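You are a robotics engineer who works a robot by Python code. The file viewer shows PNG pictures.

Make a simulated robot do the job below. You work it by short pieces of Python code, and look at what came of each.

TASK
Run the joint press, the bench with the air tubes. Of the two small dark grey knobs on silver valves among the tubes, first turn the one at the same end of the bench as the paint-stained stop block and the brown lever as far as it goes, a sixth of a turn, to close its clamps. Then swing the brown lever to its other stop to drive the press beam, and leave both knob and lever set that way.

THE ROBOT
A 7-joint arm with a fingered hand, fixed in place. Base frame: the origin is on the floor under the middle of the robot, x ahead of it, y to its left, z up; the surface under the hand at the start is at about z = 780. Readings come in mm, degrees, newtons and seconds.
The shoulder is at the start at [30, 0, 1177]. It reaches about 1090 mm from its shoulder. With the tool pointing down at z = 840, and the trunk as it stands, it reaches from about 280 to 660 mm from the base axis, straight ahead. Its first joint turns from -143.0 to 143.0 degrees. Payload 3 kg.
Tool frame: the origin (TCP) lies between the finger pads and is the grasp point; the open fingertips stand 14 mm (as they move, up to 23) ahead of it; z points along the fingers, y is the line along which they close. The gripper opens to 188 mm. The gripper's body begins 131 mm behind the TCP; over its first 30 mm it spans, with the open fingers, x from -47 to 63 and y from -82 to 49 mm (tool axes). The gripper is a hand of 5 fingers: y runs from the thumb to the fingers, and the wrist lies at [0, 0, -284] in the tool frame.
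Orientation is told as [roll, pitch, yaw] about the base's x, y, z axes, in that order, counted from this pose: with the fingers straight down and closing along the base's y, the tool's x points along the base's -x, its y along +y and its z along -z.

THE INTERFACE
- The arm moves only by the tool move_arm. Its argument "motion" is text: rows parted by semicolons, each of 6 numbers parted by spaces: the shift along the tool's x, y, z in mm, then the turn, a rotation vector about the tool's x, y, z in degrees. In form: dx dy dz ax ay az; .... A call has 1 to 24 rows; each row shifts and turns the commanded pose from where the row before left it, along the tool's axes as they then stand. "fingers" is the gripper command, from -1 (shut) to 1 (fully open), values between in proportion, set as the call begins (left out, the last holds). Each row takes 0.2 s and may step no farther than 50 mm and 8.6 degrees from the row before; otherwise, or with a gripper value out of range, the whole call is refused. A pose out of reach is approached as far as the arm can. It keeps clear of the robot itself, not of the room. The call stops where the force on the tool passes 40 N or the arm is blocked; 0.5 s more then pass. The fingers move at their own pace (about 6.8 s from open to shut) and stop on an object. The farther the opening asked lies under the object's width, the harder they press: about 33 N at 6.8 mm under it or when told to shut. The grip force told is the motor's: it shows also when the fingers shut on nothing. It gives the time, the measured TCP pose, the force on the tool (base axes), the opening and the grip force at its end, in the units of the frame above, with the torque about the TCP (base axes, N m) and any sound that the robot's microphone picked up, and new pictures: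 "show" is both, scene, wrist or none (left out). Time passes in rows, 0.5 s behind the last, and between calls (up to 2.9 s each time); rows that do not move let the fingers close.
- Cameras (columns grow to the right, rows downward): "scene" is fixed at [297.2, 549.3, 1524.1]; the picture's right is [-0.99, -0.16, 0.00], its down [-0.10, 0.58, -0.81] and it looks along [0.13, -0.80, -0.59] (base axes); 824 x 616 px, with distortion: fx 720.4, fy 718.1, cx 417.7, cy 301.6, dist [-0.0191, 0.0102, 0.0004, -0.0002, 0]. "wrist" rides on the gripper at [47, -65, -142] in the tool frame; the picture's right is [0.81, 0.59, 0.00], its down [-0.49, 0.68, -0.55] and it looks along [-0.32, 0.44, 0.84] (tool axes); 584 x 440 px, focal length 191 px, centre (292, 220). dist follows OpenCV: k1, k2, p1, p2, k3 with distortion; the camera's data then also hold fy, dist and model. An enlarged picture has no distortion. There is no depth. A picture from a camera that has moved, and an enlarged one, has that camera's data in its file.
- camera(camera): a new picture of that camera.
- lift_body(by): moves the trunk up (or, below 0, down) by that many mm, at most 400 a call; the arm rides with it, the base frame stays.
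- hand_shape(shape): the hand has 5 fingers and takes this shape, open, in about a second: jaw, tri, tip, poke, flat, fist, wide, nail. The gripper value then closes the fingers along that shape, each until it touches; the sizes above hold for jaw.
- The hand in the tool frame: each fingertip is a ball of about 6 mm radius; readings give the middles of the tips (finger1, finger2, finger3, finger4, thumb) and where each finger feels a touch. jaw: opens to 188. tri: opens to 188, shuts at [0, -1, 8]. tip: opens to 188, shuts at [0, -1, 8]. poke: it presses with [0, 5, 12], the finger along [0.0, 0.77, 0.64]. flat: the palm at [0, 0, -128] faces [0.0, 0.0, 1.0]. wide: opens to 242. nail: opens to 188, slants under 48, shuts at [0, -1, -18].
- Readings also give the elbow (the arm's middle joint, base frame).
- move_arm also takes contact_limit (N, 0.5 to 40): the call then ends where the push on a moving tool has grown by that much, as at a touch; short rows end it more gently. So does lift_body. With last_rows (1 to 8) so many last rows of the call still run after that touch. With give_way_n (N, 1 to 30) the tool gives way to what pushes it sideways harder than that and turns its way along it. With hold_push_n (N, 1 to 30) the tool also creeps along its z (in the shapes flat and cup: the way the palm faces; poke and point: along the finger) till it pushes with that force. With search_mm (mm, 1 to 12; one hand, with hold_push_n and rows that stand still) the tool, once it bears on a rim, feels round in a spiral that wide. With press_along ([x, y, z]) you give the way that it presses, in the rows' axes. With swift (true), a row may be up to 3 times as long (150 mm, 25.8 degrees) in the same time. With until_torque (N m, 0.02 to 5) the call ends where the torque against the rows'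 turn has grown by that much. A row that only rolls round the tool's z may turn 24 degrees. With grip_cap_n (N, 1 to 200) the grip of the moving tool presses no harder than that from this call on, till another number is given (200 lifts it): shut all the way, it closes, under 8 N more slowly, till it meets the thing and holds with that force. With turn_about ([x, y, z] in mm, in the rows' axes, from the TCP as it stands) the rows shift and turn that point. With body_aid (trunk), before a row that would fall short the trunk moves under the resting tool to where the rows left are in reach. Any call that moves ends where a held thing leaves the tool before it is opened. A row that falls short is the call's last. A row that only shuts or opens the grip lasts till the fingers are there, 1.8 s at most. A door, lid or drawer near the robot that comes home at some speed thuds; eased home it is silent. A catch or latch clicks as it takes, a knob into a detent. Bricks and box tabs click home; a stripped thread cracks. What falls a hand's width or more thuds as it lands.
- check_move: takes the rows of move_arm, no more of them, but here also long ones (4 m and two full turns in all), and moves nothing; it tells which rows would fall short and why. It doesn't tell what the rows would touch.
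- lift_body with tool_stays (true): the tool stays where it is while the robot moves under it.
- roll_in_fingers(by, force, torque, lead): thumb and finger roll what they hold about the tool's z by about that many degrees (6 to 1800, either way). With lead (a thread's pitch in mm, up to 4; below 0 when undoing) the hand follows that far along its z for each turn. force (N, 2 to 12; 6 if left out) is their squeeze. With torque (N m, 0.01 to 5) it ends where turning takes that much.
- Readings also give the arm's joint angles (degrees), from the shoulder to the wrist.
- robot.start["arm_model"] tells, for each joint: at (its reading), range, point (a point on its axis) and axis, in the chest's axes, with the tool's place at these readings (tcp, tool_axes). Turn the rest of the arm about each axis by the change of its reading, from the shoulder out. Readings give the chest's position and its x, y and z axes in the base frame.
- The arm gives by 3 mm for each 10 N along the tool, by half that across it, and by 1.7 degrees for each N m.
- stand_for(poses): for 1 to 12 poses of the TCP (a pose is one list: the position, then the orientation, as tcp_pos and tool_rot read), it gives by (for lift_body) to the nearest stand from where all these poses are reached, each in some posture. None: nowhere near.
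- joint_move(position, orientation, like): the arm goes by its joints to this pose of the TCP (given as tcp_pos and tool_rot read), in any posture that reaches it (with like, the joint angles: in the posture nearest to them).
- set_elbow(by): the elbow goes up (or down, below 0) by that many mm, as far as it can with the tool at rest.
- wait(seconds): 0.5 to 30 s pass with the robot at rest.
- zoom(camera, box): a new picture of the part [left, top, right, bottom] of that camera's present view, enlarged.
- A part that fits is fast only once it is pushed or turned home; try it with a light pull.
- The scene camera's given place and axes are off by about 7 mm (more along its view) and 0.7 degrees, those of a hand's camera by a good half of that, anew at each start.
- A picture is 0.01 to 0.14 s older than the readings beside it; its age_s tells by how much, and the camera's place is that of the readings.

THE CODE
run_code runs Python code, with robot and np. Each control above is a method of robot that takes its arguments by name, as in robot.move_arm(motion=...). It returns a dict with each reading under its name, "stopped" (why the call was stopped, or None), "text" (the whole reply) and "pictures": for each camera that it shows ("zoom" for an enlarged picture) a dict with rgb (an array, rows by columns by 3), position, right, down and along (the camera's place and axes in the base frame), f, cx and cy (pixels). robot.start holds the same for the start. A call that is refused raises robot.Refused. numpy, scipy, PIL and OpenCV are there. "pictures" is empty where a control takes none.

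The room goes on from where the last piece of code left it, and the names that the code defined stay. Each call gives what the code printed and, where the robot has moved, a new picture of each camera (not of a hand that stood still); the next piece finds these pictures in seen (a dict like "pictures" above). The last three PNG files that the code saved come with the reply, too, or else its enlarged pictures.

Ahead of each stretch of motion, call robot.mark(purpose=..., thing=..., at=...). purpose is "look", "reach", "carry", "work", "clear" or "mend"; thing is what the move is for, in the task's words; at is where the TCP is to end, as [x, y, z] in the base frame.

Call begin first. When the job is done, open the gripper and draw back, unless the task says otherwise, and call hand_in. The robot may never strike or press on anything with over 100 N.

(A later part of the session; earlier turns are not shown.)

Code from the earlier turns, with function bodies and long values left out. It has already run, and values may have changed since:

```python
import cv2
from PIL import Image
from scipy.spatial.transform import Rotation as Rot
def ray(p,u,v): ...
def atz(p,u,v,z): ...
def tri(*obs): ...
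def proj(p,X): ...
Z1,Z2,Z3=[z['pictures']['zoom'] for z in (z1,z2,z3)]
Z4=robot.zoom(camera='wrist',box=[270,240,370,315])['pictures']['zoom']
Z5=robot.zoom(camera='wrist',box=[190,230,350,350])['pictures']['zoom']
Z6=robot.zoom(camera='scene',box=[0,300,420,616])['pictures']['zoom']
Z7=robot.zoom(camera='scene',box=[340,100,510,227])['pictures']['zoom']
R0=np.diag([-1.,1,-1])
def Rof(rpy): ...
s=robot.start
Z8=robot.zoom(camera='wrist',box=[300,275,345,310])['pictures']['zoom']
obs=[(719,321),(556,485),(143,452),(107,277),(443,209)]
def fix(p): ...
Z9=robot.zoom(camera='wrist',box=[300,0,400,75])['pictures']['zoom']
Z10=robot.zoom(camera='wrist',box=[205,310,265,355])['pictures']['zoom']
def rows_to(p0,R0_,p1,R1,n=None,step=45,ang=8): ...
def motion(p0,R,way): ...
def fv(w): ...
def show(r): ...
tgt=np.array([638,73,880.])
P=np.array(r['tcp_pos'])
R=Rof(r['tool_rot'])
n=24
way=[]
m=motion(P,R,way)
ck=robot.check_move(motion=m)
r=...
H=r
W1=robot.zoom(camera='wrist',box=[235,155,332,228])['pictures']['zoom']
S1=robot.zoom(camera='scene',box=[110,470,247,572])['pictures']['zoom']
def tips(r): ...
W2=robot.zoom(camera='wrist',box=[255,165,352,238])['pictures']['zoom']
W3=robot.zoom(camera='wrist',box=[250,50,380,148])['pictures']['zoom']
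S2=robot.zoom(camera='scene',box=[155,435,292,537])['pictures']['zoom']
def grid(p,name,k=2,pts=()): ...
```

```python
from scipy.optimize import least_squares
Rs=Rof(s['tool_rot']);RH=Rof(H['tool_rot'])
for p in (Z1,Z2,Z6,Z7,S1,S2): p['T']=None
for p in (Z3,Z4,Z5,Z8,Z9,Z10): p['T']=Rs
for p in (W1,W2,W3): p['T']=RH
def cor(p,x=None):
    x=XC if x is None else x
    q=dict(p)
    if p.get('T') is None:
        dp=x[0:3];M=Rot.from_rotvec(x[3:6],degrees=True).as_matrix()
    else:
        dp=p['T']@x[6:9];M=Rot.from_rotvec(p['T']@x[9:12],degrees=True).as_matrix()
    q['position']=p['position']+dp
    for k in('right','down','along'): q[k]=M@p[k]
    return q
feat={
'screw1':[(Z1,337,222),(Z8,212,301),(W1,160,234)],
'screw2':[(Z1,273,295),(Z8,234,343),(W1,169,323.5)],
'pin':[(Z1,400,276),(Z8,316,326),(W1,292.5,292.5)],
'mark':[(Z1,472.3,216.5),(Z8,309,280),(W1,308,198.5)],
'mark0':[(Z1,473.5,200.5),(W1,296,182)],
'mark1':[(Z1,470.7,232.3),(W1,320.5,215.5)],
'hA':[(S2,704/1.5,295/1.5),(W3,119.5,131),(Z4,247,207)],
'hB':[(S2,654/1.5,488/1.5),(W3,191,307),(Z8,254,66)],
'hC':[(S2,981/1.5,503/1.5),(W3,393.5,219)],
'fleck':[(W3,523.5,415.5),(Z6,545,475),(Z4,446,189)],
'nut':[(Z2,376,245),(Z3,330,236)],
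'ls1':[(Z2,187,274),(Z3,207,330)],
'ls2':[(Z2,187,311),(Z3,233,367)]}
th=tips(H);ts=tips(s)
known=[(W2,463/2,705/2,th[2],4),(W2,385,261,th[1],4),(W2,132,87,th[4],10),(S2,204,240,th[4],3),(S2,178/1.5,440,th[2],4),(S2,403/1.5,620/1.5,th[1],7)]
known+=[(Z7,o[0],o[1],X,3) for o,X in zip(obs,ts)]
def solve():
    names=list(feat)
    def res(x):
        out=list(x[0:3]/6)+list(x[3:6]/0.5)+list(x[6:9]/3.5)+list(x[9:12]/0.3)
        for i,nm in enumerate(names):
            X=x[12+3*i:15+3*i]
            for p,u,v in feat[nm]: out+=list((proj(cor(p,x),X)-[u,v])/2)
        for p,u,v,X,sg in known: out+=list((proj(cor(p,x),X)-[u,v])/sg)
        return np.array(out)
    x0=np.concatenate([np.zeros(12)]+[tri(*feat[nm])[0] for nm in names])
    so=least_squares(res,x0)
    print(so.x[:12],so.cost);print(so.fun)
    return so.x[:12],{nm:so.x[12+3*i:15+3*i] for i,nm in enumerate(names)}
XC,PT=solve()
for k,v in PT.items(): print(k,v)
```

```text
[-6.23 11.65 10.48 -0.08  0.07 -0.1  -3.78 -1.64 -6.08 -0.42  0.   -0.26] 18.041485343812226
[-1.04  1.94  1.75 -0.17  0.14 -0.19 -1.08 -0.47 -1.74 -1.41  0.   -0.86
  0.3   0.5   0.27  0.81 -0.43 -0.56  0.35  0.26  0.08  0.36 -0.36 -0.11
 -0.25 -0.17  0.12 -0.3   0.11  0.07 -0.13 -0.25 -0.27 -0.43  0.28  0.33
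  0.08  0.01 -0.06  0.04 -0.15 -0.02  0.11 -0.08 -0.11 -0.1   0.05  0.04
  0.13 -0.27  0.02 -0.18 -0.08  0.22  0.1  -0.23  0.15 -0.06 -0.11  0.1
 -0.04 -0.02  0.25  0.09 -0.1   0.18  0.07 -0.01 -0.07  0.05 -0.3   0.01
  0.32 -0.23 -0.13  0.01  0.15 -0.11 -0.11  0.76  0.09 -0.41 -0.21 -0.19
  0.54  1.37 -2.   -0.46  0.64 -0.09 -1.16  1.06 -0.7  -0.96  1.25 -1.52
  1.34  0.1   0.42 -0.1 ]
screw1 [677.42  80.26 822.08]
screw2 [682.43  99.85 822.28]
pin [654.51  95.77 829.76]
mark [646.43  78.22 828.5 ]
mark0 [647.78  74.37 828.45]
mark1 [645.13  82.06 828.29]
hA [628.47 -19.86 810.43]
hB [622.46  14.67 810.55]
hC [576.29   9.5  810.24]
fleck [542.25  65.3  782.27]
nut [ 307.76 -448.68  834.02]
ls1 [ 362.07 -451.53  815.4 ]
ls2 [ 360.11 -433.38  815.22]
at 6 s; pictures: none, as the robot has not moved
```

```python
C1,CW=cor(Z1),cor(W1)
print('plate',tri((C1,578,263),(CW,350,60)),tri((C1,570,396),(CW,440,186)))
print('blk',tri((C1,248,208),(CW,59,245)),tri((C1,416,321),(CW,311,290)))
print('arm',tri((C1,204,352),(CW,170,410)),tri((C1,211,319),(CW,149,381)))
print('blk corner',atz(C1,453,201,821))
ax=PT['mark1']-PT['mark0'];print(np.degrees(np.arctan2(ax[1],ax[0])))
KA=109.
def uvec(a): return np.array([np.cos(np.radians(a)),np.sin(np.radians(a)),0])
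KC=PT['mark']+8.5*uvec(KA);print(KC)
def box(c,a,hl,hw,z0,z1):
    e=[];cs=[c*[1,1,0]+sx*hl*uvec(a)+sy*hw*uvec(a+90) for sx,sy in((1,1),(1,-1),(-1,-1),(-1,1))]
    for i in range(4):
        p,q=cs[i],cs[(i+1)%4]
        e+=[(p+[0,0,z0],q+[0,0,z0]),(p+[0,0,z1],q+[0,0,z1]),(p+[0,0,z0],p+[0,0,z1])]
    return e
def circ(c,r,z): return [(c*[1,1,0]+r*uvec(a)+[0,0,z],c*[1,1,0]+r*uvec(a+10)+[0,0,z]) for a in range(0,360,10)]
def over(p,E,name,k=2,crop=None):
    im=cv2.resize(np.ascontiguousarray(p['rgb']),None,fx=k,fy=k,interpolation=cv2.INTER_CUBIC)
    for a,b in E: cv2.line(im,tuple(int(round(x*k)) for x in proj(p,a)),tuple(int(round(x*k)) for x in proj(p,b)),(255,0,0),1,cv2.LINE_AA)
    if crop: im=im[int(crop[1]*k):int(crop[3]*k),int(crop[0]*k):int(crop[2]*k)]
    Image.fromarray(im).save(name)
E=box(KC,KA,13.5,5,805,828)+circ(KC,15,805)+circ(KC,15,797)+circ(PT['pin'],3,829.5)
over(C1,E,'a.png',3,[300,160,620,480]);over(CW,E,'b.png',3,[180,20,470,340])
```

```text
plate (array([634.34,  64.52, 796.66]), [0.2, 0.2]) (array([622.68,  96.26, 795.95]), [0.1, 0.1])
blk (array([698.66,  78.63, 820.16]), [0.6, 0.6]) (array([651.53, 100.25, 821.06]), [0.8, 0.8])
arm (array([687.99, 117.84, 826.32]), [0.1, 0.1]) (array([690.12, 110.04, 826.15]), [0.4, 0.4])
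blk corner [655.92  70.17 821.  ]
109.02918931851326
[643.66  86.26 828.5 ]
at 6 s; pictures: a.png, b.png
```

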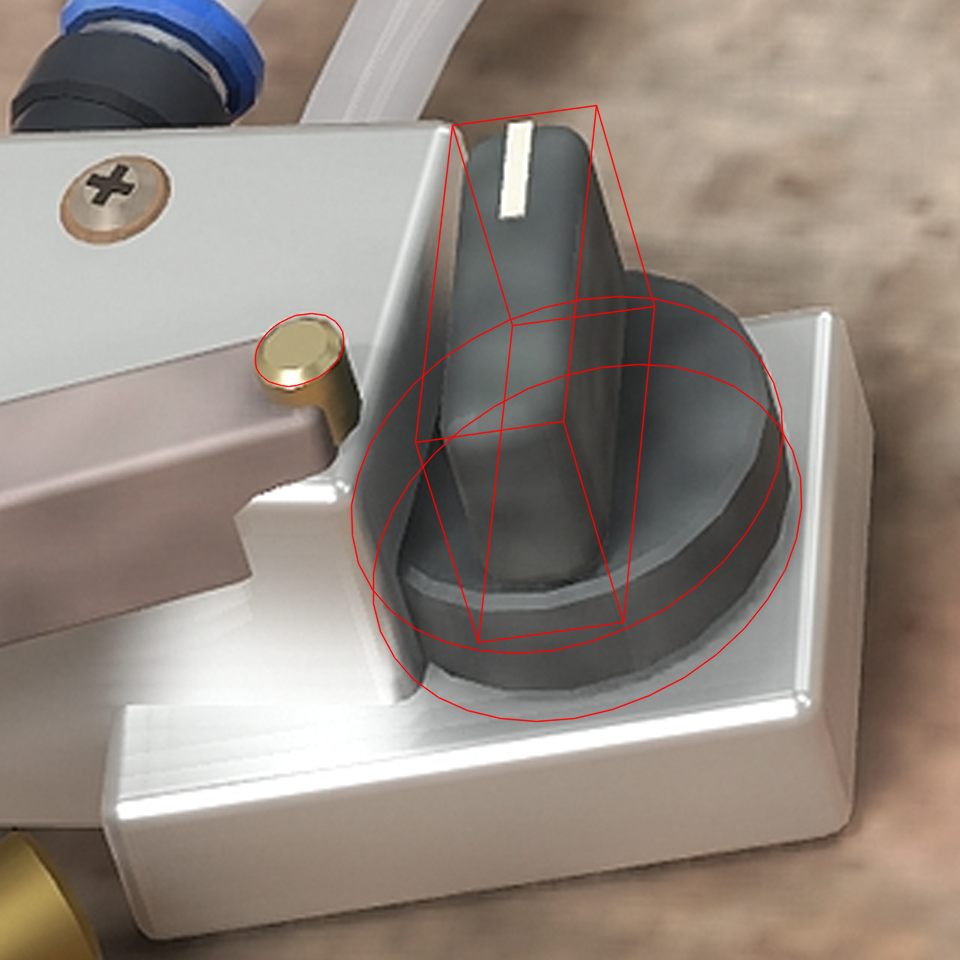

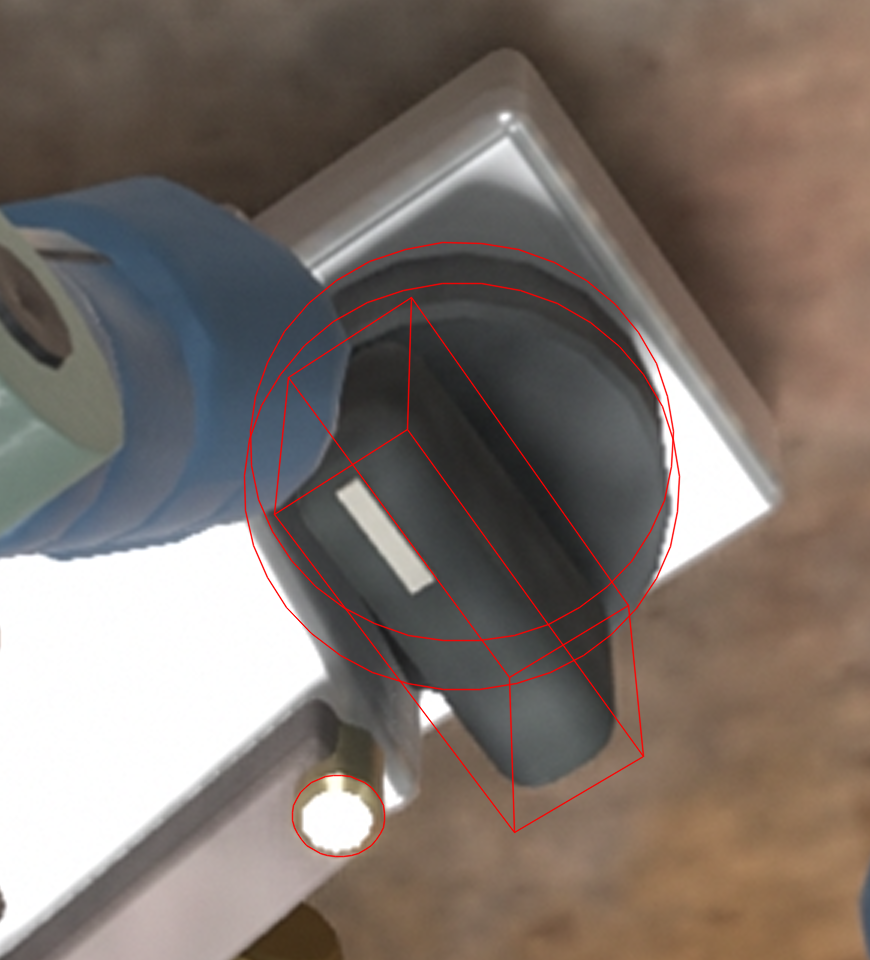

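```python
KC=np.array([643.8,85.6,0]);KA=109.
TH=np.array([0,-25.2,7.5])
def pusher(a,lev,off,z): # a: turned angle ccw
    return KC+lev*uvec(KA-180+a)+off*uvec(KA-270+a)+[0,0,z]
Rk=Rof([0,0,16])
t0=pusher(0,10,15,824.5)-Rk@TH
P=np.array(r['tcp_pos']);R=Rof(r['tool_rot'])
way=[];n=7
for i in range(1,n+1):
    t=i/n;u=t*t*(3-2*t)
    c=np.array([t0[0],t0[1],865.])
    way.append(((1-u)**2*P+2*u*(1-u)*c+u*u*t0,Rof([0,0,21.1+(16-21.1)*u])))
robot.mark(purpose='reach',thing='small dark grey knob',at=[float(x) for x in t0])
r=robot.move_arm(motion=motion(P,R,way),contact_limit=5);show(r);print(t0)
def look(r,wb=[235,150,332,223],sb=[120,480,257,582]):
    w=robot.zoom(camera='wrist',box=wb)['pictures']['zoom'];w['T']=Rof(r['tool_rot'])
    sc=robot.zoom(camera='scene',box=sb)['pictures']['zoom'];sc['T']=None
    return cor(w),cor(sc)
def ball(p,X,rad=6):
    return [(X+rad*(np.cos(a)*p['right']+np.sin(a)*p['down']),X+rad*(np.cos(a+.2)*p['right']+np.sin(a+.2)*p['down'])) for a in np.arange(0,6.28,.2)]
def kview(r,a):
    w,sc=look(r)
    E=box(KC,KA+a,13,4.5,806,828)+circ(PT['pin'],3,829.5)
    over(w,E+sum([ball(w,tips(r)[i]) for i in(1,2,4)],[]),'a.png',2)
    over(sc,E+sum([ball(sc,tips(r)[i]) for i in(1,2,4)],[]),'b.png',1.5)
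    return w,sc
w,sc=kview(r,0);print(tips(r))
```

```text
time: 9.1
tcp_pos: [626.0, 96.1, 834.7]
tool_rot: [0.0, 0.2, 15.8]
ft_force: [-0.7, -0.1, 0.3]
wrist_torque: [0.02, 0.03, 0.0]
gripper_width: 38.3
grasp_force: 0.0
shape: tip
fingertips: [[140.2, -45.1, -19.0], [14.6, 19.9, 6.7], [-14.9, 20.2, 6.1], [-139.2, -44.9, -18.1], [0.0, -25.2, 7.5]]
joint angles: [5.2, 32.3, -9.8, 4.8, -2.5, 21.6, -90.5]
elbow: [465.5, 52.0, 1270.3]
joints allow a turn about the tool's z of: [280.0, -80.0]
trunk travel left (down, up): [-285.0, 205.0]
chest position: [0.0, 0.0, 1261.7]
chest axes: [[1.0, 0.0, 0.0001], [0.0, 1.0, 0.0], [-0.0001, 0.0, 1.0]]
[625.93  95.49 832.  ]
[array([503.44,  14.55, 854.19]), array([606.51, 111.27, 828.05]), array([634.82, 119.59, 828.55]), array([772.23,  90.81, 852.31]), array([632.84,  71.84, 827.2 ])]
at 9 s; pictures: scene, wrist, a.png, b.png
```

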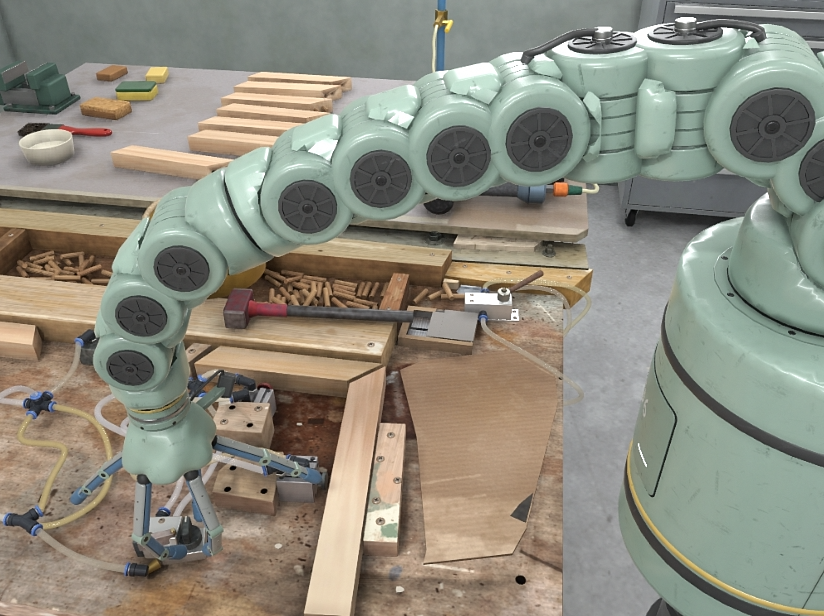

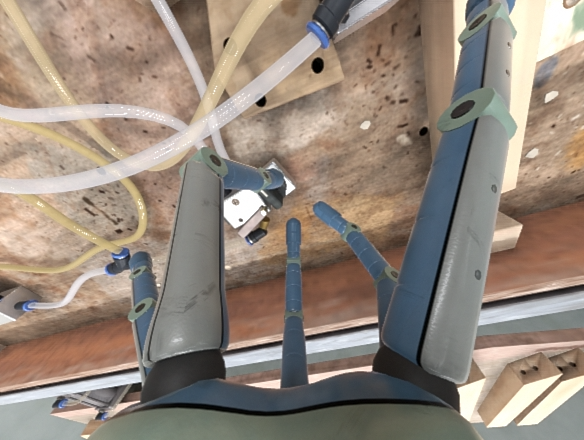

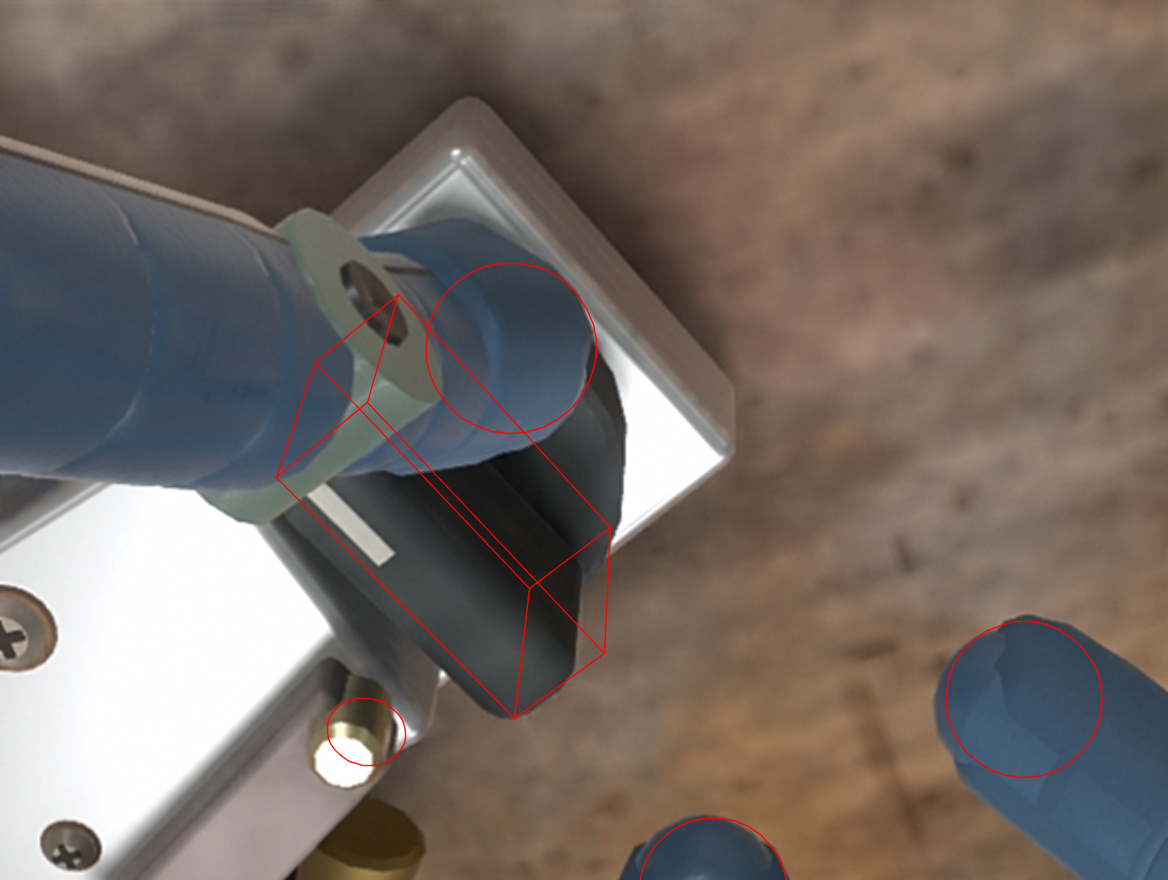

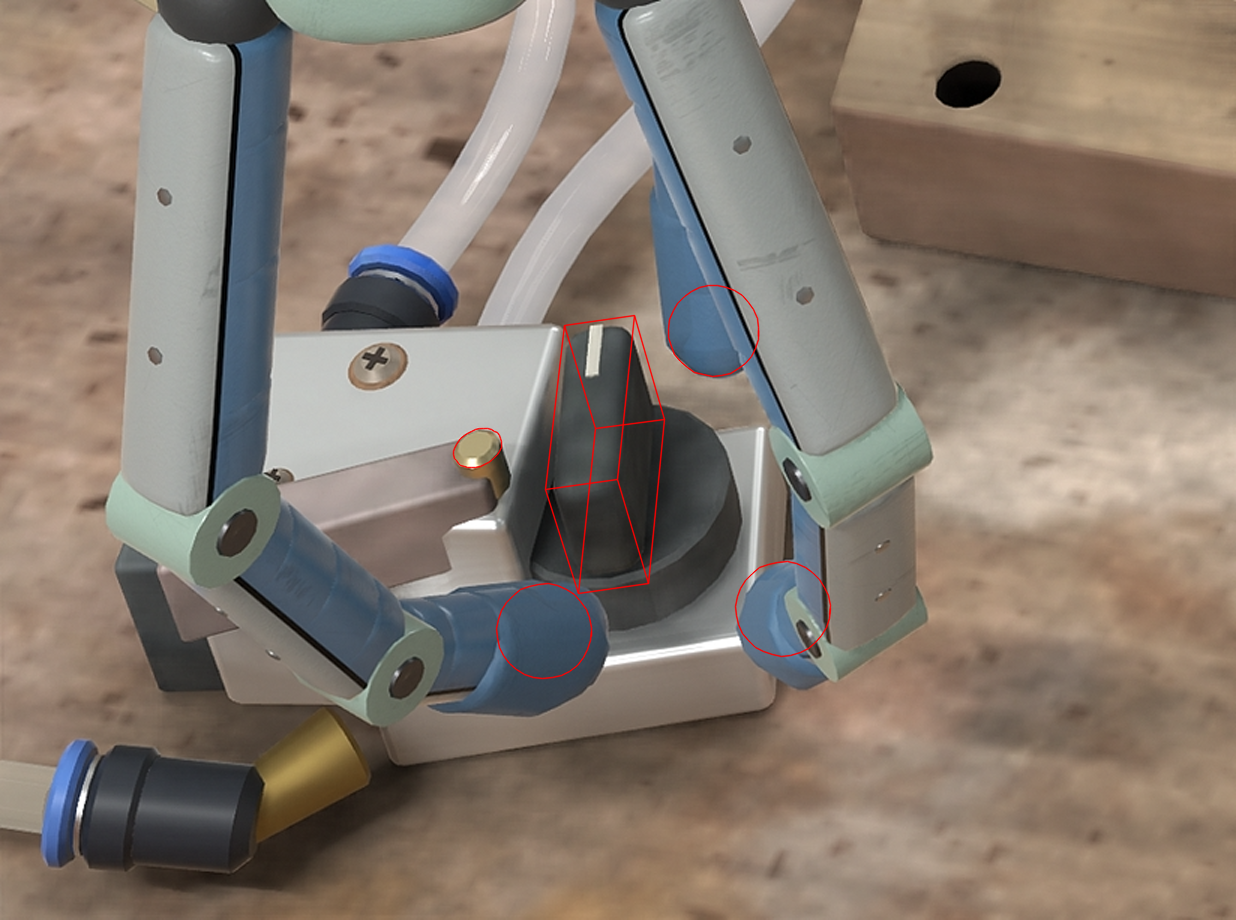

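```python
c=robot.camera(camera='wrist');print(c['text']);print([k for k in c])
print(c['pictures']['wrist']['position'], w['position']-w['T']@XC[6:9], np.array(r['tcp_pos'])+Rof(r['tool_rot'])@(RH.T@(W1['position']-H['tcp_pos'])))
print(RH.T@(W1['position']-H['tcp_pos']),Rs.T@(Z3['position']-s['tcp_pos']))
```

```text
taken
['stopped', 'text', 'taken', 'pictures']
[597.7  20.1 975.6] [597.7  20.1 975.6] [597.44  19.67 976.37]
[  48.79  -65.77 -141.5 ] [  46.65  -65.1  -142.68]
at 9 s; pictures: none, as the robot has not moved
```

```python
p0=s['pictures']['wrist']
CAMR=Rs.T@np.array([p0['right'],p0['down'],p0['along']]).T; CAMP=Rs.T@(p0['position']-s['tcp_pos'])
def pose(p):
    M=np.array([p['right'],p['down'],p['along']]).T@CAMR.T
    M=Rot.from_matrix(M).as_matrix()
    return p['position']-M@CAMP,M
def now():
    return pose(robot.camera(camera='wrist')['pictures']['wrist'])
def rpy(M): return Rot.from_matrix(M@R0).as_euler('xyz',degrees=True)
PH,MH=pose(W1);print(PH,rpy(MH),H['tcp_pos'],H['tool_rot'])
PN,MN=now();print(PN,rpy(MN),r['tcp_pos'],r['tool_rot'])
W4=robot.zoom(camera='wrist',box=[235,150,332,223])['pictures']['zoom'];W4['T']=MN
S4=robot.zoom(camera='scene',box=[120,480,257,582])['pictures']['zoom'];S4['T']=None
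feat['pin'].append((W4,343/2,762/2));feat['screw2'].append((W4,67/2,855/2));feat['mark1'].append((W4,388/2,559/2));feat['screw1'].append((W4,5/2,638/2))
FT=[np.array(t) for t in ([140,-45,-18],[14.8,20.3,7],[-14.8,20.3,7],[-140,-45,-18],[0,-25.1,7.3])]
th=[PH+MH@t for t in FT];tn=[PN+MN@t for t in FT]
known=[(W2,463/2,707/2,th[2],4),(W2,385,261,th[1],4),(W2,132,87,th[4],8),(S2,204,239,th[4],3),(S2,176/1.5,440,th[2],4),(S2,403/1.5,620/1.5,th[1],7),(S4,561/1.5,641/1.5,tn[2],4),(S4,717/1.5,332/1.5,tn[4],4)]
known+=[(Z7,o[0],o[1],X,3) for o,X in zip(obs,ts)]
XC,PT=solve()
for k,v in PT.items(): print(k,v)
print(tn[4]);print(PT['mark']+7.8*uvec(KA))
C1=cor(Z1);CW=cor(W1)
print('blk',tri((C1,416,321),(CW,311,290)),atz(C1,453,201,PT['screw1'][2]-1.2))
Image.fromarray(S4['rgb']).save('a.png')
```

```text
[635.25  72.35 878.84] [ 0.1   0.12 21.08] [637.2, 73.3, 879.8] [-0.1, 0.1, 21.1]
[624.82  95.58 832.98] [ 0.07  0.02 15.76] [626.0, 96.1, 834.7] [0.0, 0.2, 15.8]
[-9.39 11.05  6.24 -0.26 -0.05  0.05 -1.21 -1.17 -1.97 -0.56 -0.38 -0.33] 64.73062634450413
[-1.57  1.84  1.04 -0.52 -0.09  0.11 -0.35 -0.33 -0.56 -1.88 -1.27 -1.1
  0.28  0.26  0.75  0.88 -1.75  2.51  0.67 -2.55  0.35 -0.25  0.26  0.01
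 -1.78  2.78  0.99 -2.12 -0.78 -0.87 -0.26 -0.39 -1.44  3.02  1.71 -2.44
  0.72 -0.67 -0.3  -1.48 -0.32  1.59  1.15  0.15 -0.83  0.59 -0.56 -0.43
 -1.15  2.58  1.12 -2.25 -0.16  0.42 -0.21 -0.46  0.76  0.59  0.12  0.06
 -0.43 -0.08  0.39  0.05 -0.79  0.31  0.56 -0.5   0.34 -0.06 -0.31  0.31
 -0.59  0.08 -0.36  0.06  0.34 -0.23 -0.29  0.01  0.32 -0.23 -0.14  0.01
  0.16 -0.11 -0.22  0.57  1.02  0.34 -0.55 -0.23  2.06  1.87 -0.35  0.4
  1.4   0.31 -2.71  0.25 -0.57  0.92 -0.87  0.81 -0.83 -1.48  0.9  -1.97
  1.35 -0.03  0.73 -0.12]
screw1 [675.61  80.18 822.71]
screw2 [680.63  99.55 822.8 ]
pin [653.09  95.34 830.14]
mark [644.65  77.58 828.53]
mark0 [646.03  73.68 828.04]
mark1 [643.72  81.71 828.62]
hA [626.88 -19.19 811.49]
hB [621.05  14.61 810.95]
hC [575.45   9.49 810.58]
fleck [541.89  64.76 781.94]
nut [ 308.84 -447.44  835.5 ]
ls1 [ 362.75 -450.17  817.17]
ls2 [ 360.76 -432.28  816.81]
[631.64  71.43 825.65]
[642.11  84.96 828.53]
blk (array([649.82,  99.42, 820.52]), [0.4, 0.4]) [654.21  70.11 821.51]
at 9 s; pictures: a.png
```

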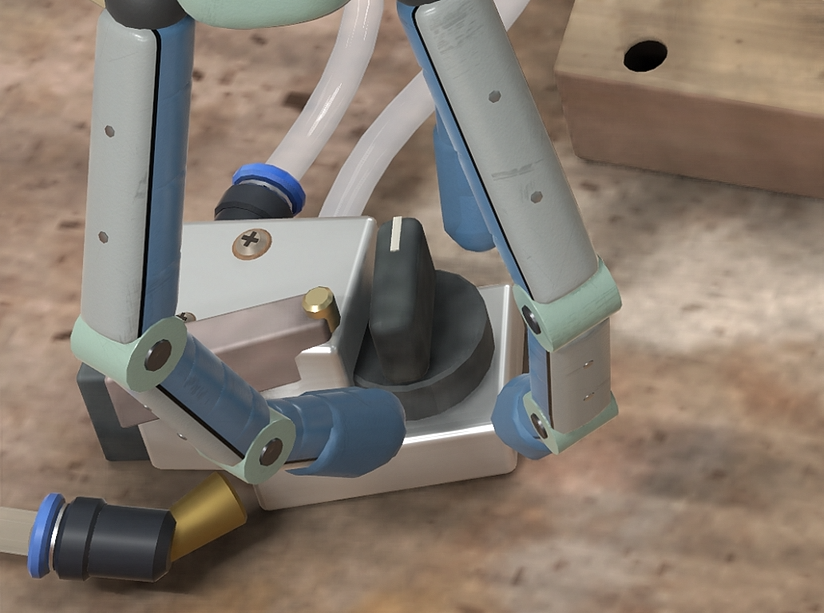

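```python
a,b=cor(S4),cor(W4)
m1=tri((a,395,250),(b,194,279.5));pn=tri((a,319,297),(b,171.5,381));tb=tri((a,478,221),(b,254,175));f3=tri((a,374,427),(b,352,444))
print(m1,pn,tb,f3,tn[2],tn[4])
kc=m1[0]+3.8*uvec(KA);d=tb[0]-kc
print('kc',kc,'lever',d@uvec(KA-180),'off',d@uvec(KA-270),'dz',d[2])
d=f3[0]+tn[4]-tn[2]-kc;print('via f3: lever',d@uvec(KA-180),'off',d@uvec(KA-270),'dz',d[2])
```

```text
(array([643.75,  81.99, 828.96]), [0.4, 0.4]) (array([653.17,  95.64, 830.39]), [0.6, 0.6]) (array([630.8 ,  71.32, 826.8 ]), [0.2, 0.2]) (array([632.52, 118.55, 825.93]), [0.8, 0.8]) [633.55 119.14 826.  ] [631.64  71.43 825.65]
kc [642.52  85.58 828.96] lever 9.670356455207045 off 15.716887341905865 dz -2.1537537767500226
via f3: lever 10.06549629739661 off 16.055084026199857 dz -3.377606565179576
at 9 s; pictures: none, as the robot has not moved
```

```python
tb0=PN+MN@FT[4]
KC=(tb0-9.9*uvec(KA-180)-15.5*uvec(KA-270))*[1,1,0];KZ=tb0[2]+2.8;print(KC,KZ)
pts=[pusher(0,10,13.5,KZ-4),pusher(0,10,12,KZ-4.5),pusher(0,10,11,KZ-4.5)]+[pusher(a,10,11,KZ-4.5) for a in range(4,33,4)]
way=[(q-MN@FT[4],MN) for q in pts]
robot.mark(purpose='work',thing='small dark grey knob',at=[float(x) for x in pusher(60,8,11,KZ-3.5)-MN@FT[4]])
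r=robot.move_arm(motion=motion(PN,MN,way),contact_limit=8);show(r);print(way[-1][0])
def kv():
    w=robot.zoom(camera='wrist',box=[235,150,332,223])['pictures']['zoom'];P,M=pose(w);w['T']=M
    sc=robot.zoom(camera='scene',box=[120,480,257,582])['pictures']['zoom'];sc['T']=None
    grid(w,'a.png',1.5);grid(sc,'b.png',1)
    print('settled',P,rpy(M),'thumb',P+M@FT[4])
    return cor(w),cor(sc)
w,sc=kv()
```

```text
[643.07  85.83   0.  ] 828.451998330011
time: 11.9
tcp_pos: [634.3, 94.4, 831.3]
tool_rot: [-0.1, 0.7, 15.5]
ft_force: [-4.0, 0.4, 1.2]
wrist_torque: [-0.03, 0.03, -0.06]
gripper_width: 38.3
grasp_force: 0.0
shape: tip
fingertips: [[140.2, -45.1, -19.0], [14.6, 19.9, 6.7], [-14.9, 20.2, 6.1], [-139.2, -44.9, -18.1], [0.2, -25.9, 8.4]]
touch: [-, -, -, -, [-3.9, -25.6, 7.8]]
joint angles: [4.5, 33.6, -9.1, 2.5, -3.7, 23.4, -90.6]
elbow: [464.3, 53.1, 1253.9]
joints allow a turn about the tool's z of: [270.0, -80.0]
trunk travel left (down, up): [-285.0, 205.0]
chest position: [-0.1, 0.0, 1261.7]
chest axes: [[1.0, 0.0, 0.0002], [0.0, 1.0, 0.0], [-0.0002, 0.0, 1.0]]
stopped in row 11: the force on the tool changed by as much as was asked; the commanded pose now lies on the row's line, as far along as the tool got
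[637.11  95.14 831.28]
settled [632.84  96.03 829.7 ] [ 0.04  0.44 15.37] thumb [639.44  71.82 822.39]
at 12 s; pictures: scene, wrist, a.png, b.png
```

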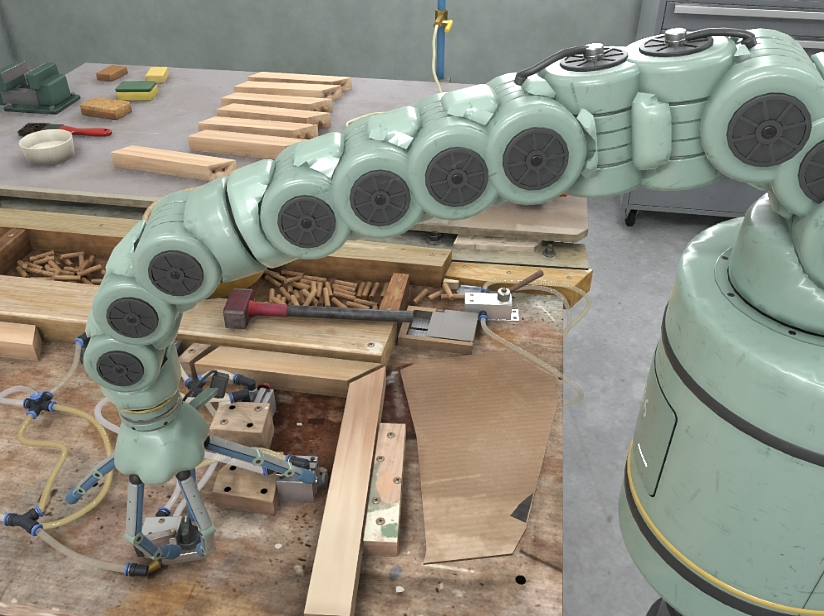

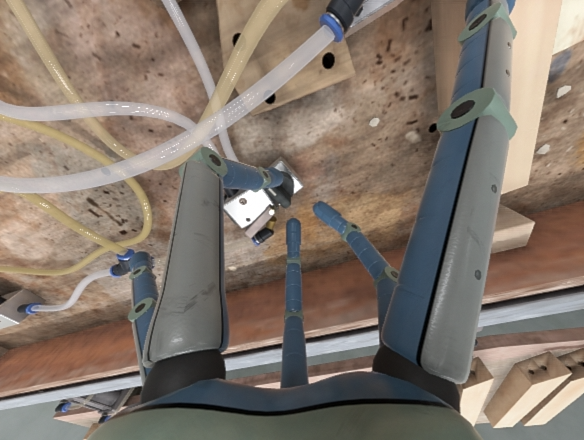

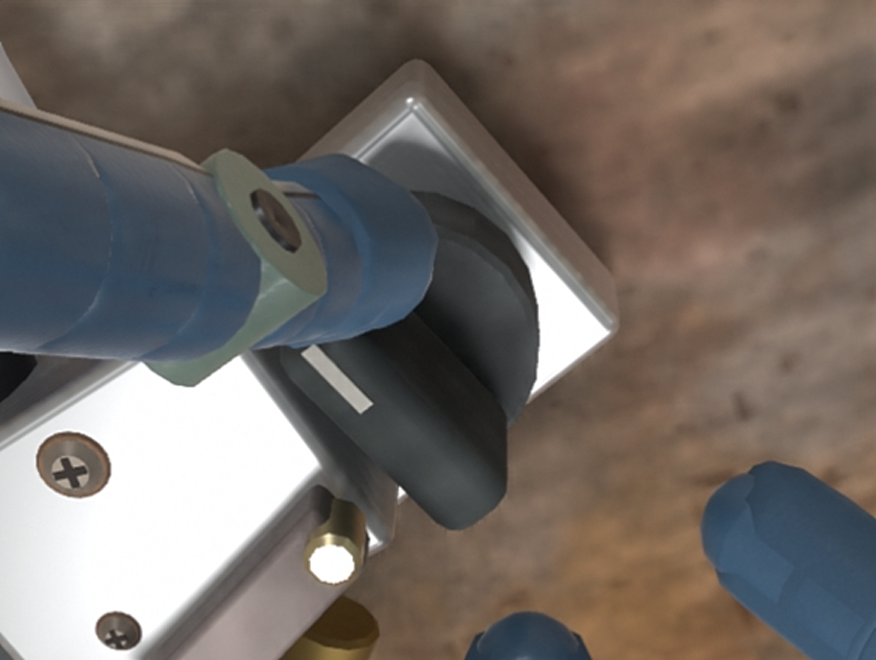

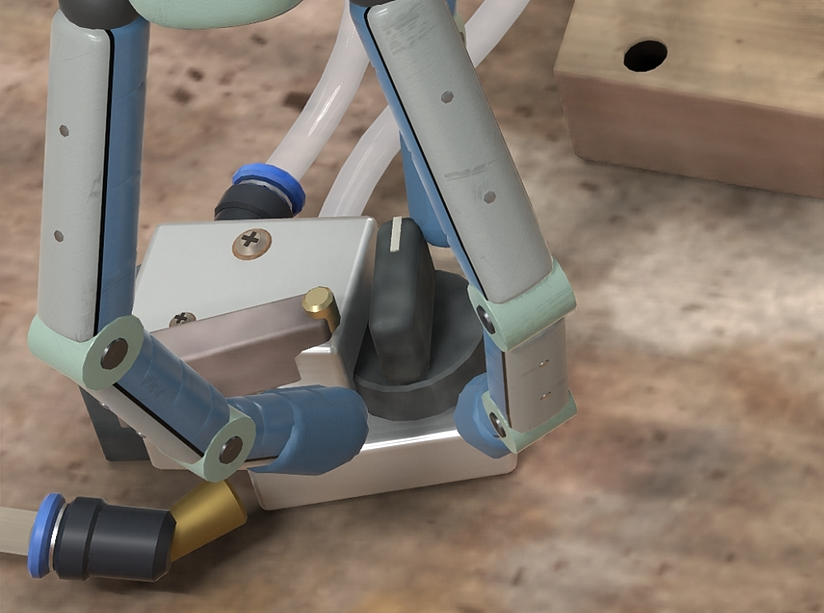

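```python
a,b=cor(S2),cor(W3)
print('tube end',tri((a,970/1.5,318/1.5),(b,815/2,325/2)))
def onplane(p,u,v,o,n):
    oo,d=ray(p,u,v);return oo+d*((o-oo)@n)/(d@n)
o,d1=ray(a,970/1.5,318/1.5);_,d2=ray(a,200/1.5,120/1.5);nn=np.cross(d1,d2)
for uv in((600,490),(400,650),(200,775),(30,865)): print('white',onplane(b,uv[0]/2,uv[1]/2,o,nn))
o,d1=ray(a,850/1.5,140/1.5);_,d2=ray(a,200/1.5,343/1.5);nn=np.cross(d1,d2)
for uv in((500,200),(300,400),(150,580),(20,730)): print('yellow',onplane(b,uv[0]/2,uv[1]/2,o,nn))
rad=MN@np.array([-.588,.809,0]);lat=np.cross([0,0,1],rad)
for nm,uv in(('dist',(272,451)),('mid',(157,355))):
    X=onplane(cor(S4),*uv,PN+lat*9,lat)-tn[2];print(nm,X@rad,X[2])
```

```text
tube end (array([577.11,  -0.45, 837.24]), [0.4, 0.4])
white [599.6    6.37 850.86]
white [619.15  12.62 862.79]
white [637.25  16.44 871.21]
white [652.01  18.62 876.84]
yellow [603.64 -15.23 850.05]
yellow [622.96  -6.39 846.54]
yellow [640.04   3.35 845.12]
yellow [656.44  12.32 843.41]
dist 24.026338432886234 29.372110058759176
mid 38.195988912583914 74.53112535334128
at 12 s; pictures: none, as the robot has not moved
```

```python
P,M=now()
Pc=np.array([634.0,95.0,831.0]);Mc=MN
z=KZ-5
L=[(pusher(0,8,13,z),15.8),(pusher(0,2,14.5,z),15),(pusher(0,-5,14.5,z),13),(pusher(0,-9.5,13,z),11),(pusher(0,-10,10.5,z),9)]
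for a in range(-6,-61,-6):
    f=-a/60
    L.append((pusher(a,-10-1.0*f,10.5+1.0*f,z),9-29*f))
for k in range(1,6): L.append((pusher(-60,-11,11.5-1.5*k,z),-20))
way=[(q-Rof([0,0,y])@FT[4],Rof([0,0,y])) for q,y in L]
print([way[-1][0]+way[-1][1]@t for t in FT])
sc0=cor(dict(s['pictures']['scene'],T=None))
print([atz(sc0,97,415,zz) for zz in(850,870,890)])
robot.mark(purpose='work',thing='small dark grey knob',at=[float(x) for x in way[-5][0]])
r=robot.move_arm(motion=motion(Pc,Mc,way),contact_limit=8);show(r)
w,sc=kv()
```

```text
[array([508.91, 125.94, 848.75]), array([648.89, 144.48, 823.75]), array([676.7 , 134.36, 823.75]), array([772.02,  30.18, 848.75]), array([647.27,  96.76, 823.45])]
[array([820.7 , -44.67, 850.  ]), array([805.03, -26.88, 870.  ]), array([789.37,  -9.09, 890.  ])]
time: 16.7
tcp_pos: [654.0, 126.8, 833.7]
tool_rot: [0.2, -0.3, -20.4]
ft_force: [-2.9, 4.0, 1.7]
wrist_torque: [0.01, 0.0, -0.16]
gripper_width: 38.3
grasp_force: 0.1
shape: tip
fingertips: [[140.2, -45.1, -19.0], [14.6, 19.9, 6.7], [-14.9, 20.2, 6.1], [-139.2, -44.9, -18.1], [-0.3, -25.1, 6.4]]
touch: [-, -, -, -, [-4.2, -32.1, 7.5]]
joint angles: [-10.7, 36.6, -0.5, -2.9, -0.2, 27.2, -58.1]
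elbow: [463.5, 85.2, 1222.5]
joints allow a turn about the tool's z of: [230.0, -110.0]
trunk travel left (down, up): [-285.0, 205.0]
chest position: [-0.2, 0.3, 1261.5]
chest axes: [[1.0, 0.0, 0.0003], [0.0, 1.0, -0.0002], [-0.0003, 0.0002, 1.0]]
heard: click
stopped in row 20: the force on the tool changed by as much as was asked; the commanded pose now lies on the row's line, as far along as the tool got
settled [653.18 125.88 831.75] [  0.3   -0.35 -20.38] thumb [644.49 102.38 824.32]
at 17 s; pictures: scene, wrist, a.png, b.png
```

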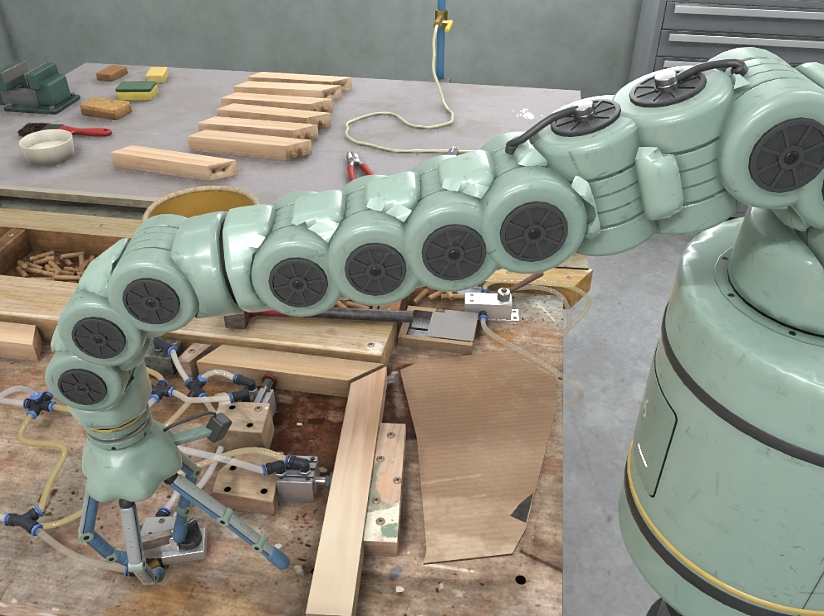

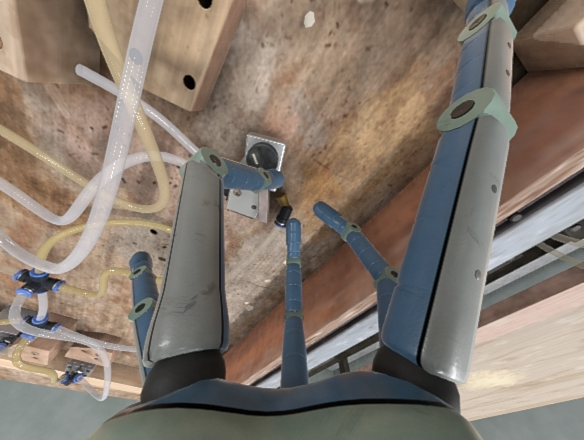

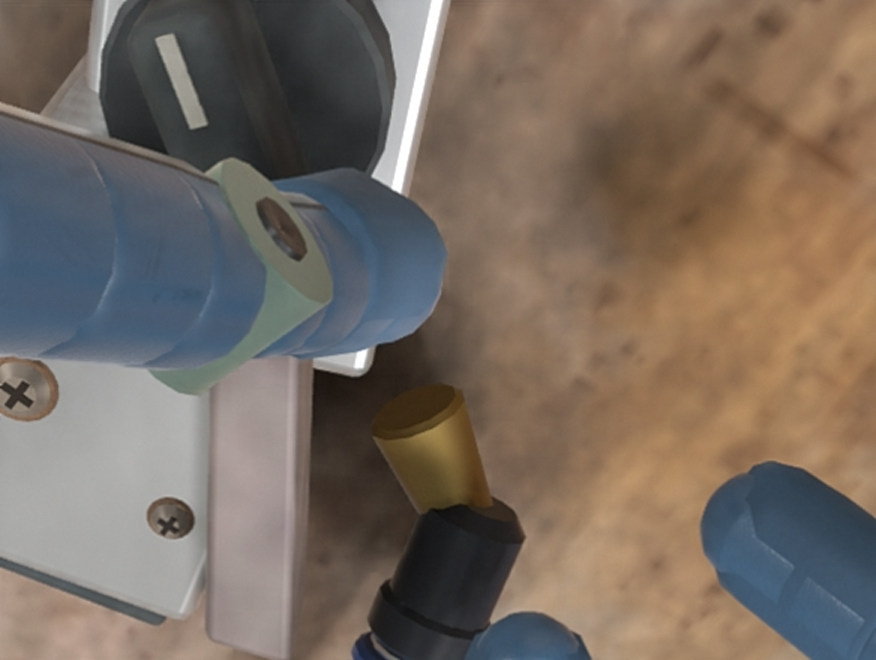

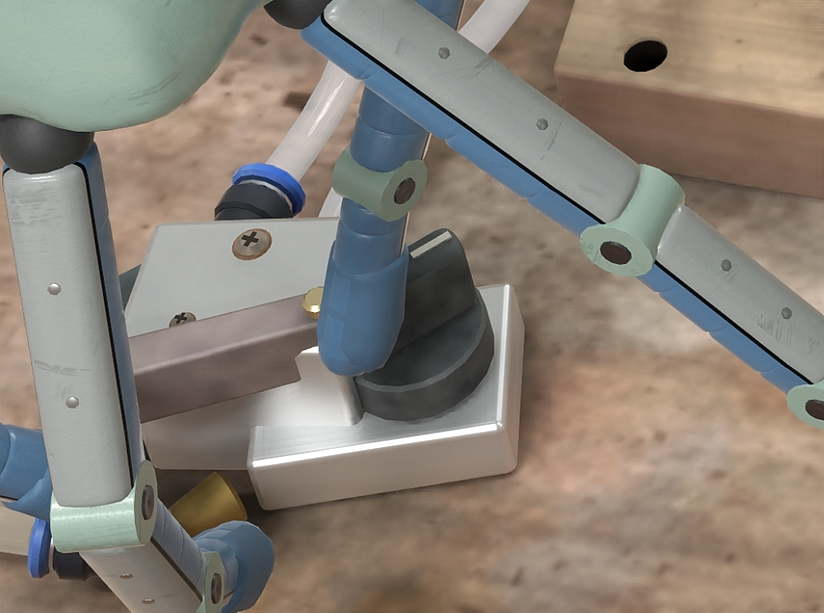

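```python
def ang(p,u0,u1,z):
    d=atz(p,*u1,z)-atz(p,*u0,z);return np.degrees(np.arctan2(d[1],d[0]))
print('knob scene',ang(sc,(449,235),(413,255),828.5),'wrist',ang(w,(165/1.5,36/1.5),(199/1.5,127/1.5),828.5),'before',ang(cor(Z1),(473.5,200.5),(470.7,232.3),828.5))
a,b,b9=cor(Z2),cor(Z3),cor(Z9)
print('nut',PT['nut'])
o,d1=ray(b9,237,298);_,d2=ray(b9,308,0);nn=np.cross(d1,d2)
for uv in((412,250),(500,201),(596,148)): print('rod',onplane(a,*uv,o,nn))
for nm,u,v,z in [('hubtop',374,256,832),('body',148,264,816),('body',421,271,816),('body',424,335,816),('body',143,326,816),('rail',70,82,812),('rail',30,168,812),('rail',790,224,812),('rail foot',600,275,781),('rail foot',720,280,781),('edge',722,500,781)]: print(nm,atz(a,u,v,z))
robot.zoom(camera='scene',box=[200,360,400,510])
robot.zoom(camera='scene',box=[380,220,620,400])
```

```text
knob scene 48.25632952330391 wrist 48.9704817138789 before 110.17105851735336
nut [ 308.84 -447.44  835.5 ]
rod [ 298.46 -457.87  827.7 ]
rod [ 274.52 -482.17  831.24]
rod [ 247.75 -509.31  835.05]
hubtop [ 308.98 -446.83  832.  ]
body [ 374.56 -454.89  816.  ]
body [ 295.37 -464.5   816.  ]
body [ 292.6  -432.73  816.  ]
body [ 372.5  -423.83  816.  ]
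rail [ 410.33 -555.37  812.  ]
rail [ 416.2  -505.24  812.  ]
rail [ 188.09 -512.87  812.  ]
rail foot [ 241.49 -521.62  781.  ]
rail foot [ 205.2 -525.   781. ]
edge [ 204.2  -415.16  781.  ]
at 17 s; pictures: 053_zoom.png, 054_zoom.png
```

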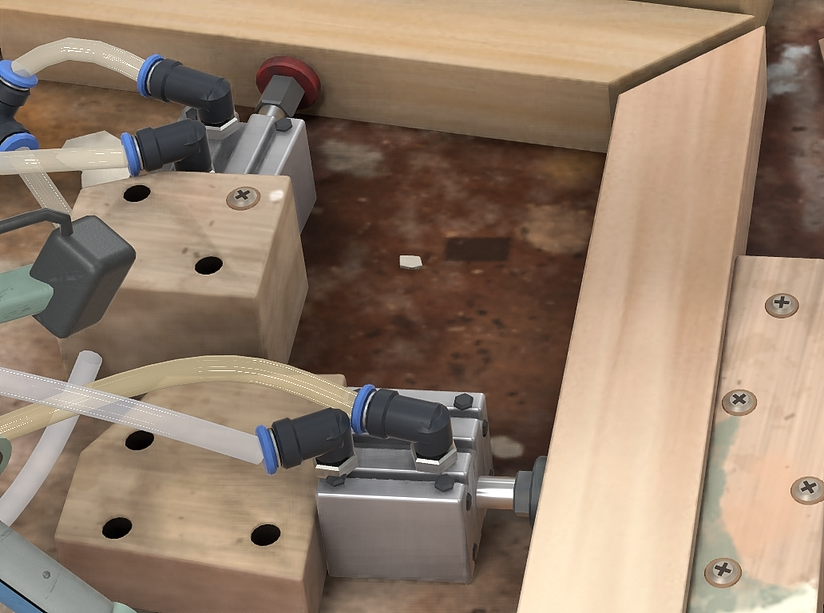

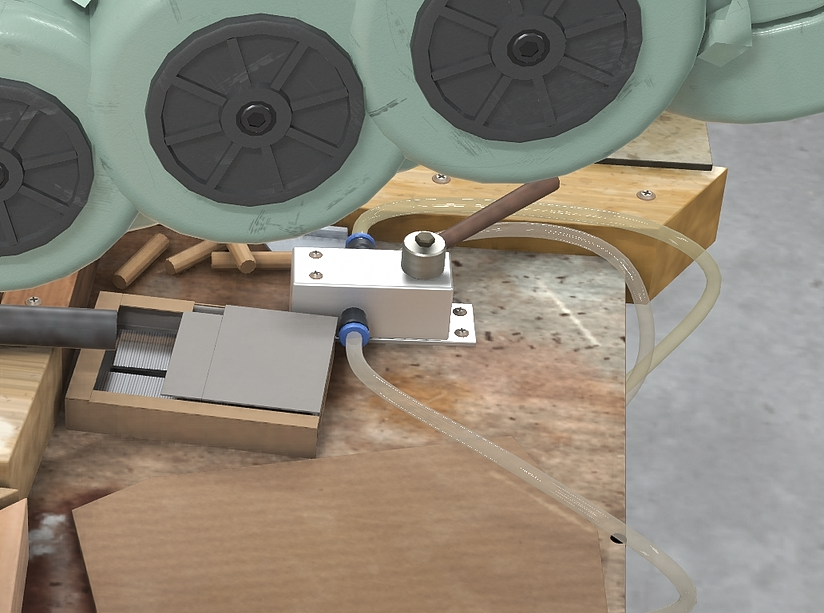

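```python
HC=np.array([308.6,-447.8,0]);LA=-134.6
P,M=now();y0=rpy(M)[2]
back=uvec(139)
w1=[(P+back*5+[0,0,1],Rof([0,0,y0])),(P+back*9+[0,0,10],Rof([0,0,y0])),(P+back*12+[0,0,35],Rof([0,0,y0])),(P+back*12+[-6,-2,70],Rof([0,0,y0-1])),(P+back*12+[-16,-8,100],Rof([0,0,y0-3]))]
A=w1[-1][0];B=HC+66*uvec(LA)+[0,0,885]
c1=np.array([560,-40,1010.]);c2=np.array([B[0]+60,B[1]+40,1030.])
uu=np.linspace(0,1,400)[:,None];cur=(1-uu)**3*A+3*uu*(1-uu)**2*c1+3*uu**2*(1-uu)*c2+uu**3*B
sl=np.r_[0,np.cumsum(np.linalg.norm(np.diff(cur,axis=0),axis=1))]
v=np.minimum(np.minimum(np.arange(1,25)/3.5,np.arange(24,0,-1)/5),1);fr=np.cumsum(v)/v.sum()
w2=[(np.array([np.interp(f*sl[-1],sl,cur[:,k]) for k in range(3)]),Rof([0,0,y0-3+(LA-y0+3)*f])) for f in fr]
print(sl[-1],sl[-1]/v.sum())
ck=robot.check_move(motion=motion(P,M,[w1[-1]]+w2[1:]));print(ck['text'])
ext=[w1[-1],w2[8],w2[16],w2[-1]]+[(HC+66*uvec(LA+a)+[0,0,839],Rof([0,0,LA+a])) for a in(0,45,90,0,-45,-90)]
print(robot.check_move(motion=motion(P,M,ext))['text'])
if 'every row' in ck['text']:
    robot.mark(purpose='clear',thing='small dark grey knob',at=[float(x) for x in A])
    r=robot.move_arm(motion=motion(P,M,w1));print(r['stopped'],r['tcp_pos'])
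    if not r['stopped']:
        robot.mark(purpose='reach',thing='brown lever',at=[float(B[0]),float(B[1]),839.])
        r=robot.move_arm(motion=motion(*w1[-1],w2));show(r)
```

```text
760.790937828141 36.72783837791025
every row is in reach
fingertips at the last pose, as now bent (base frame): [[333.0, -369.0, 907.0], [293.0, -503.0, 881.0], [272.0, -525.0, 881.0], [139.0, -568.0, 908.0], [250.0, -483.0, 881.0]]
every row is in reach
fingertips at the last pose, as now bent (base frame): [[398.0, -471.0, 860.0], [263.0, -432.0, 835.0], [242.0, -411.0, 835.0], [198.0, -278.0, 862.0], [284.0, -389.0, 835.0]]
None [629.8, 124.5, 931.4]
time: 23.4
tcp_pos: [268.9, -499.8, 888.1]
tool_rot: [-0.3, -0.5, -134.2]
ft_force: [-0.4, 0.6, 0.8]
wrist_torque: [-0.01, -0.03, -0.03]
gripper_width: 38.5
grasp_force: 0.1
shape: tip
fingertips: [[140.2, -45.1, -19.0], [14.6, 19.9, 6.7], [-14.9, 20.2, 6.1], [-139.2, -44.9, -18.1], [-0.3, -25.1, 6.4]]
joint angles: [40.2, 25.6, 18.3, 12.2, -10.7, 17.5, -25.3]
elbow: [221.1, -362.2, 1350.5]
joints allow a turn about the tool's z of: [210.0, -150.0]
trunk travel left (down, up): [-285.0, 205.0]
chest position: [0.1, 0.1, 1261.5]
chest axes: [[1.0, 0.0, 0.0], [0.0, 1.0, -0.0001], [0.0, 0.0001, 1.0]]
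at 23 s; pictures: scene, wrist
```

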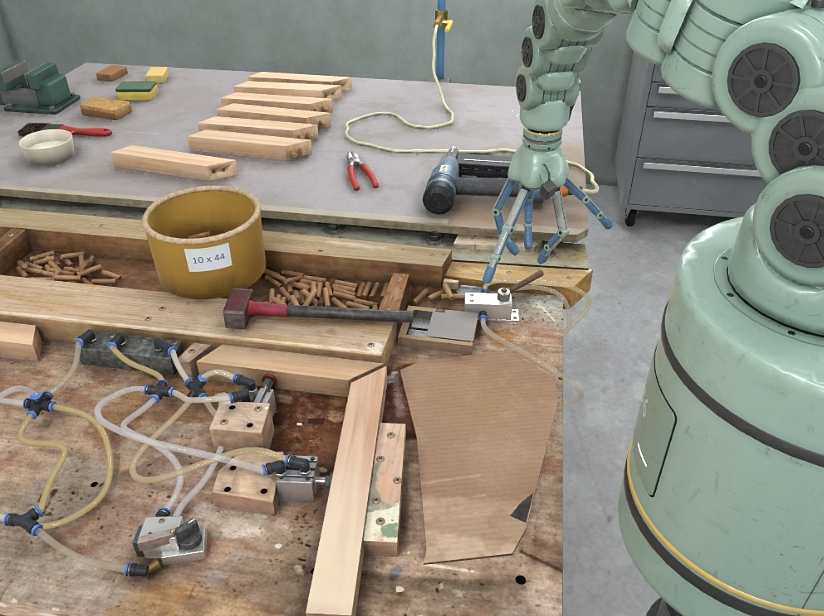

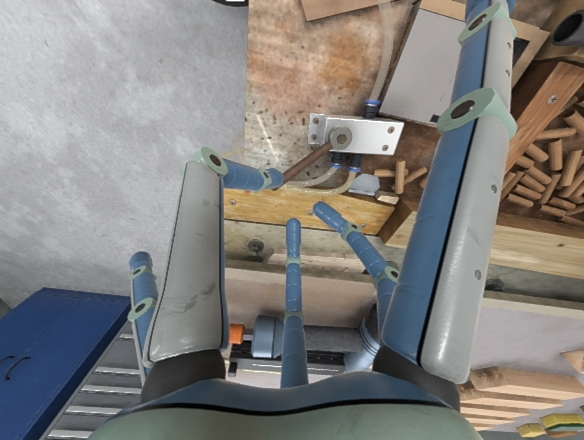

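```python
def zm(cam,box):
    p=robot.zoom(camera=cam,box=box)['pictures']['zoom']
    p['T']=pose(p)[1] if cam=='wrist' else None
    return p
BEFORE=seen['scene']['rgb'].copy()
W5=zm('wrist',[255,100,415,220]);S5=zm('scene',[440,215,600,335]);S6=zm('scene',[330,190,610,400])
P,M=pose(W5);print(P,rpy(M),B)
for t in FT: print(proj(cor(S5),P+M@t))
print(proj(cor(W5),PT['nut']),proj(cor(W5),PT['ls1']),proj(cor(W5),PT['ls2']))
```

```text
[ 267.53 -499.25  887.67] [  -0.28   -0.68 -134.16] [ 262.26 -494.79  885.  ]
[247.16 336.78]
[399.15 183.36]
[463.56 155.23]
[871.76  54.76]
[526.35 227.58]
[332.1  141.67] [490.98 173.75] [512.92 106.57]
at 23 s; pictures: 061_zoom.png, 062_zoom.png, 063_zoom.png
```

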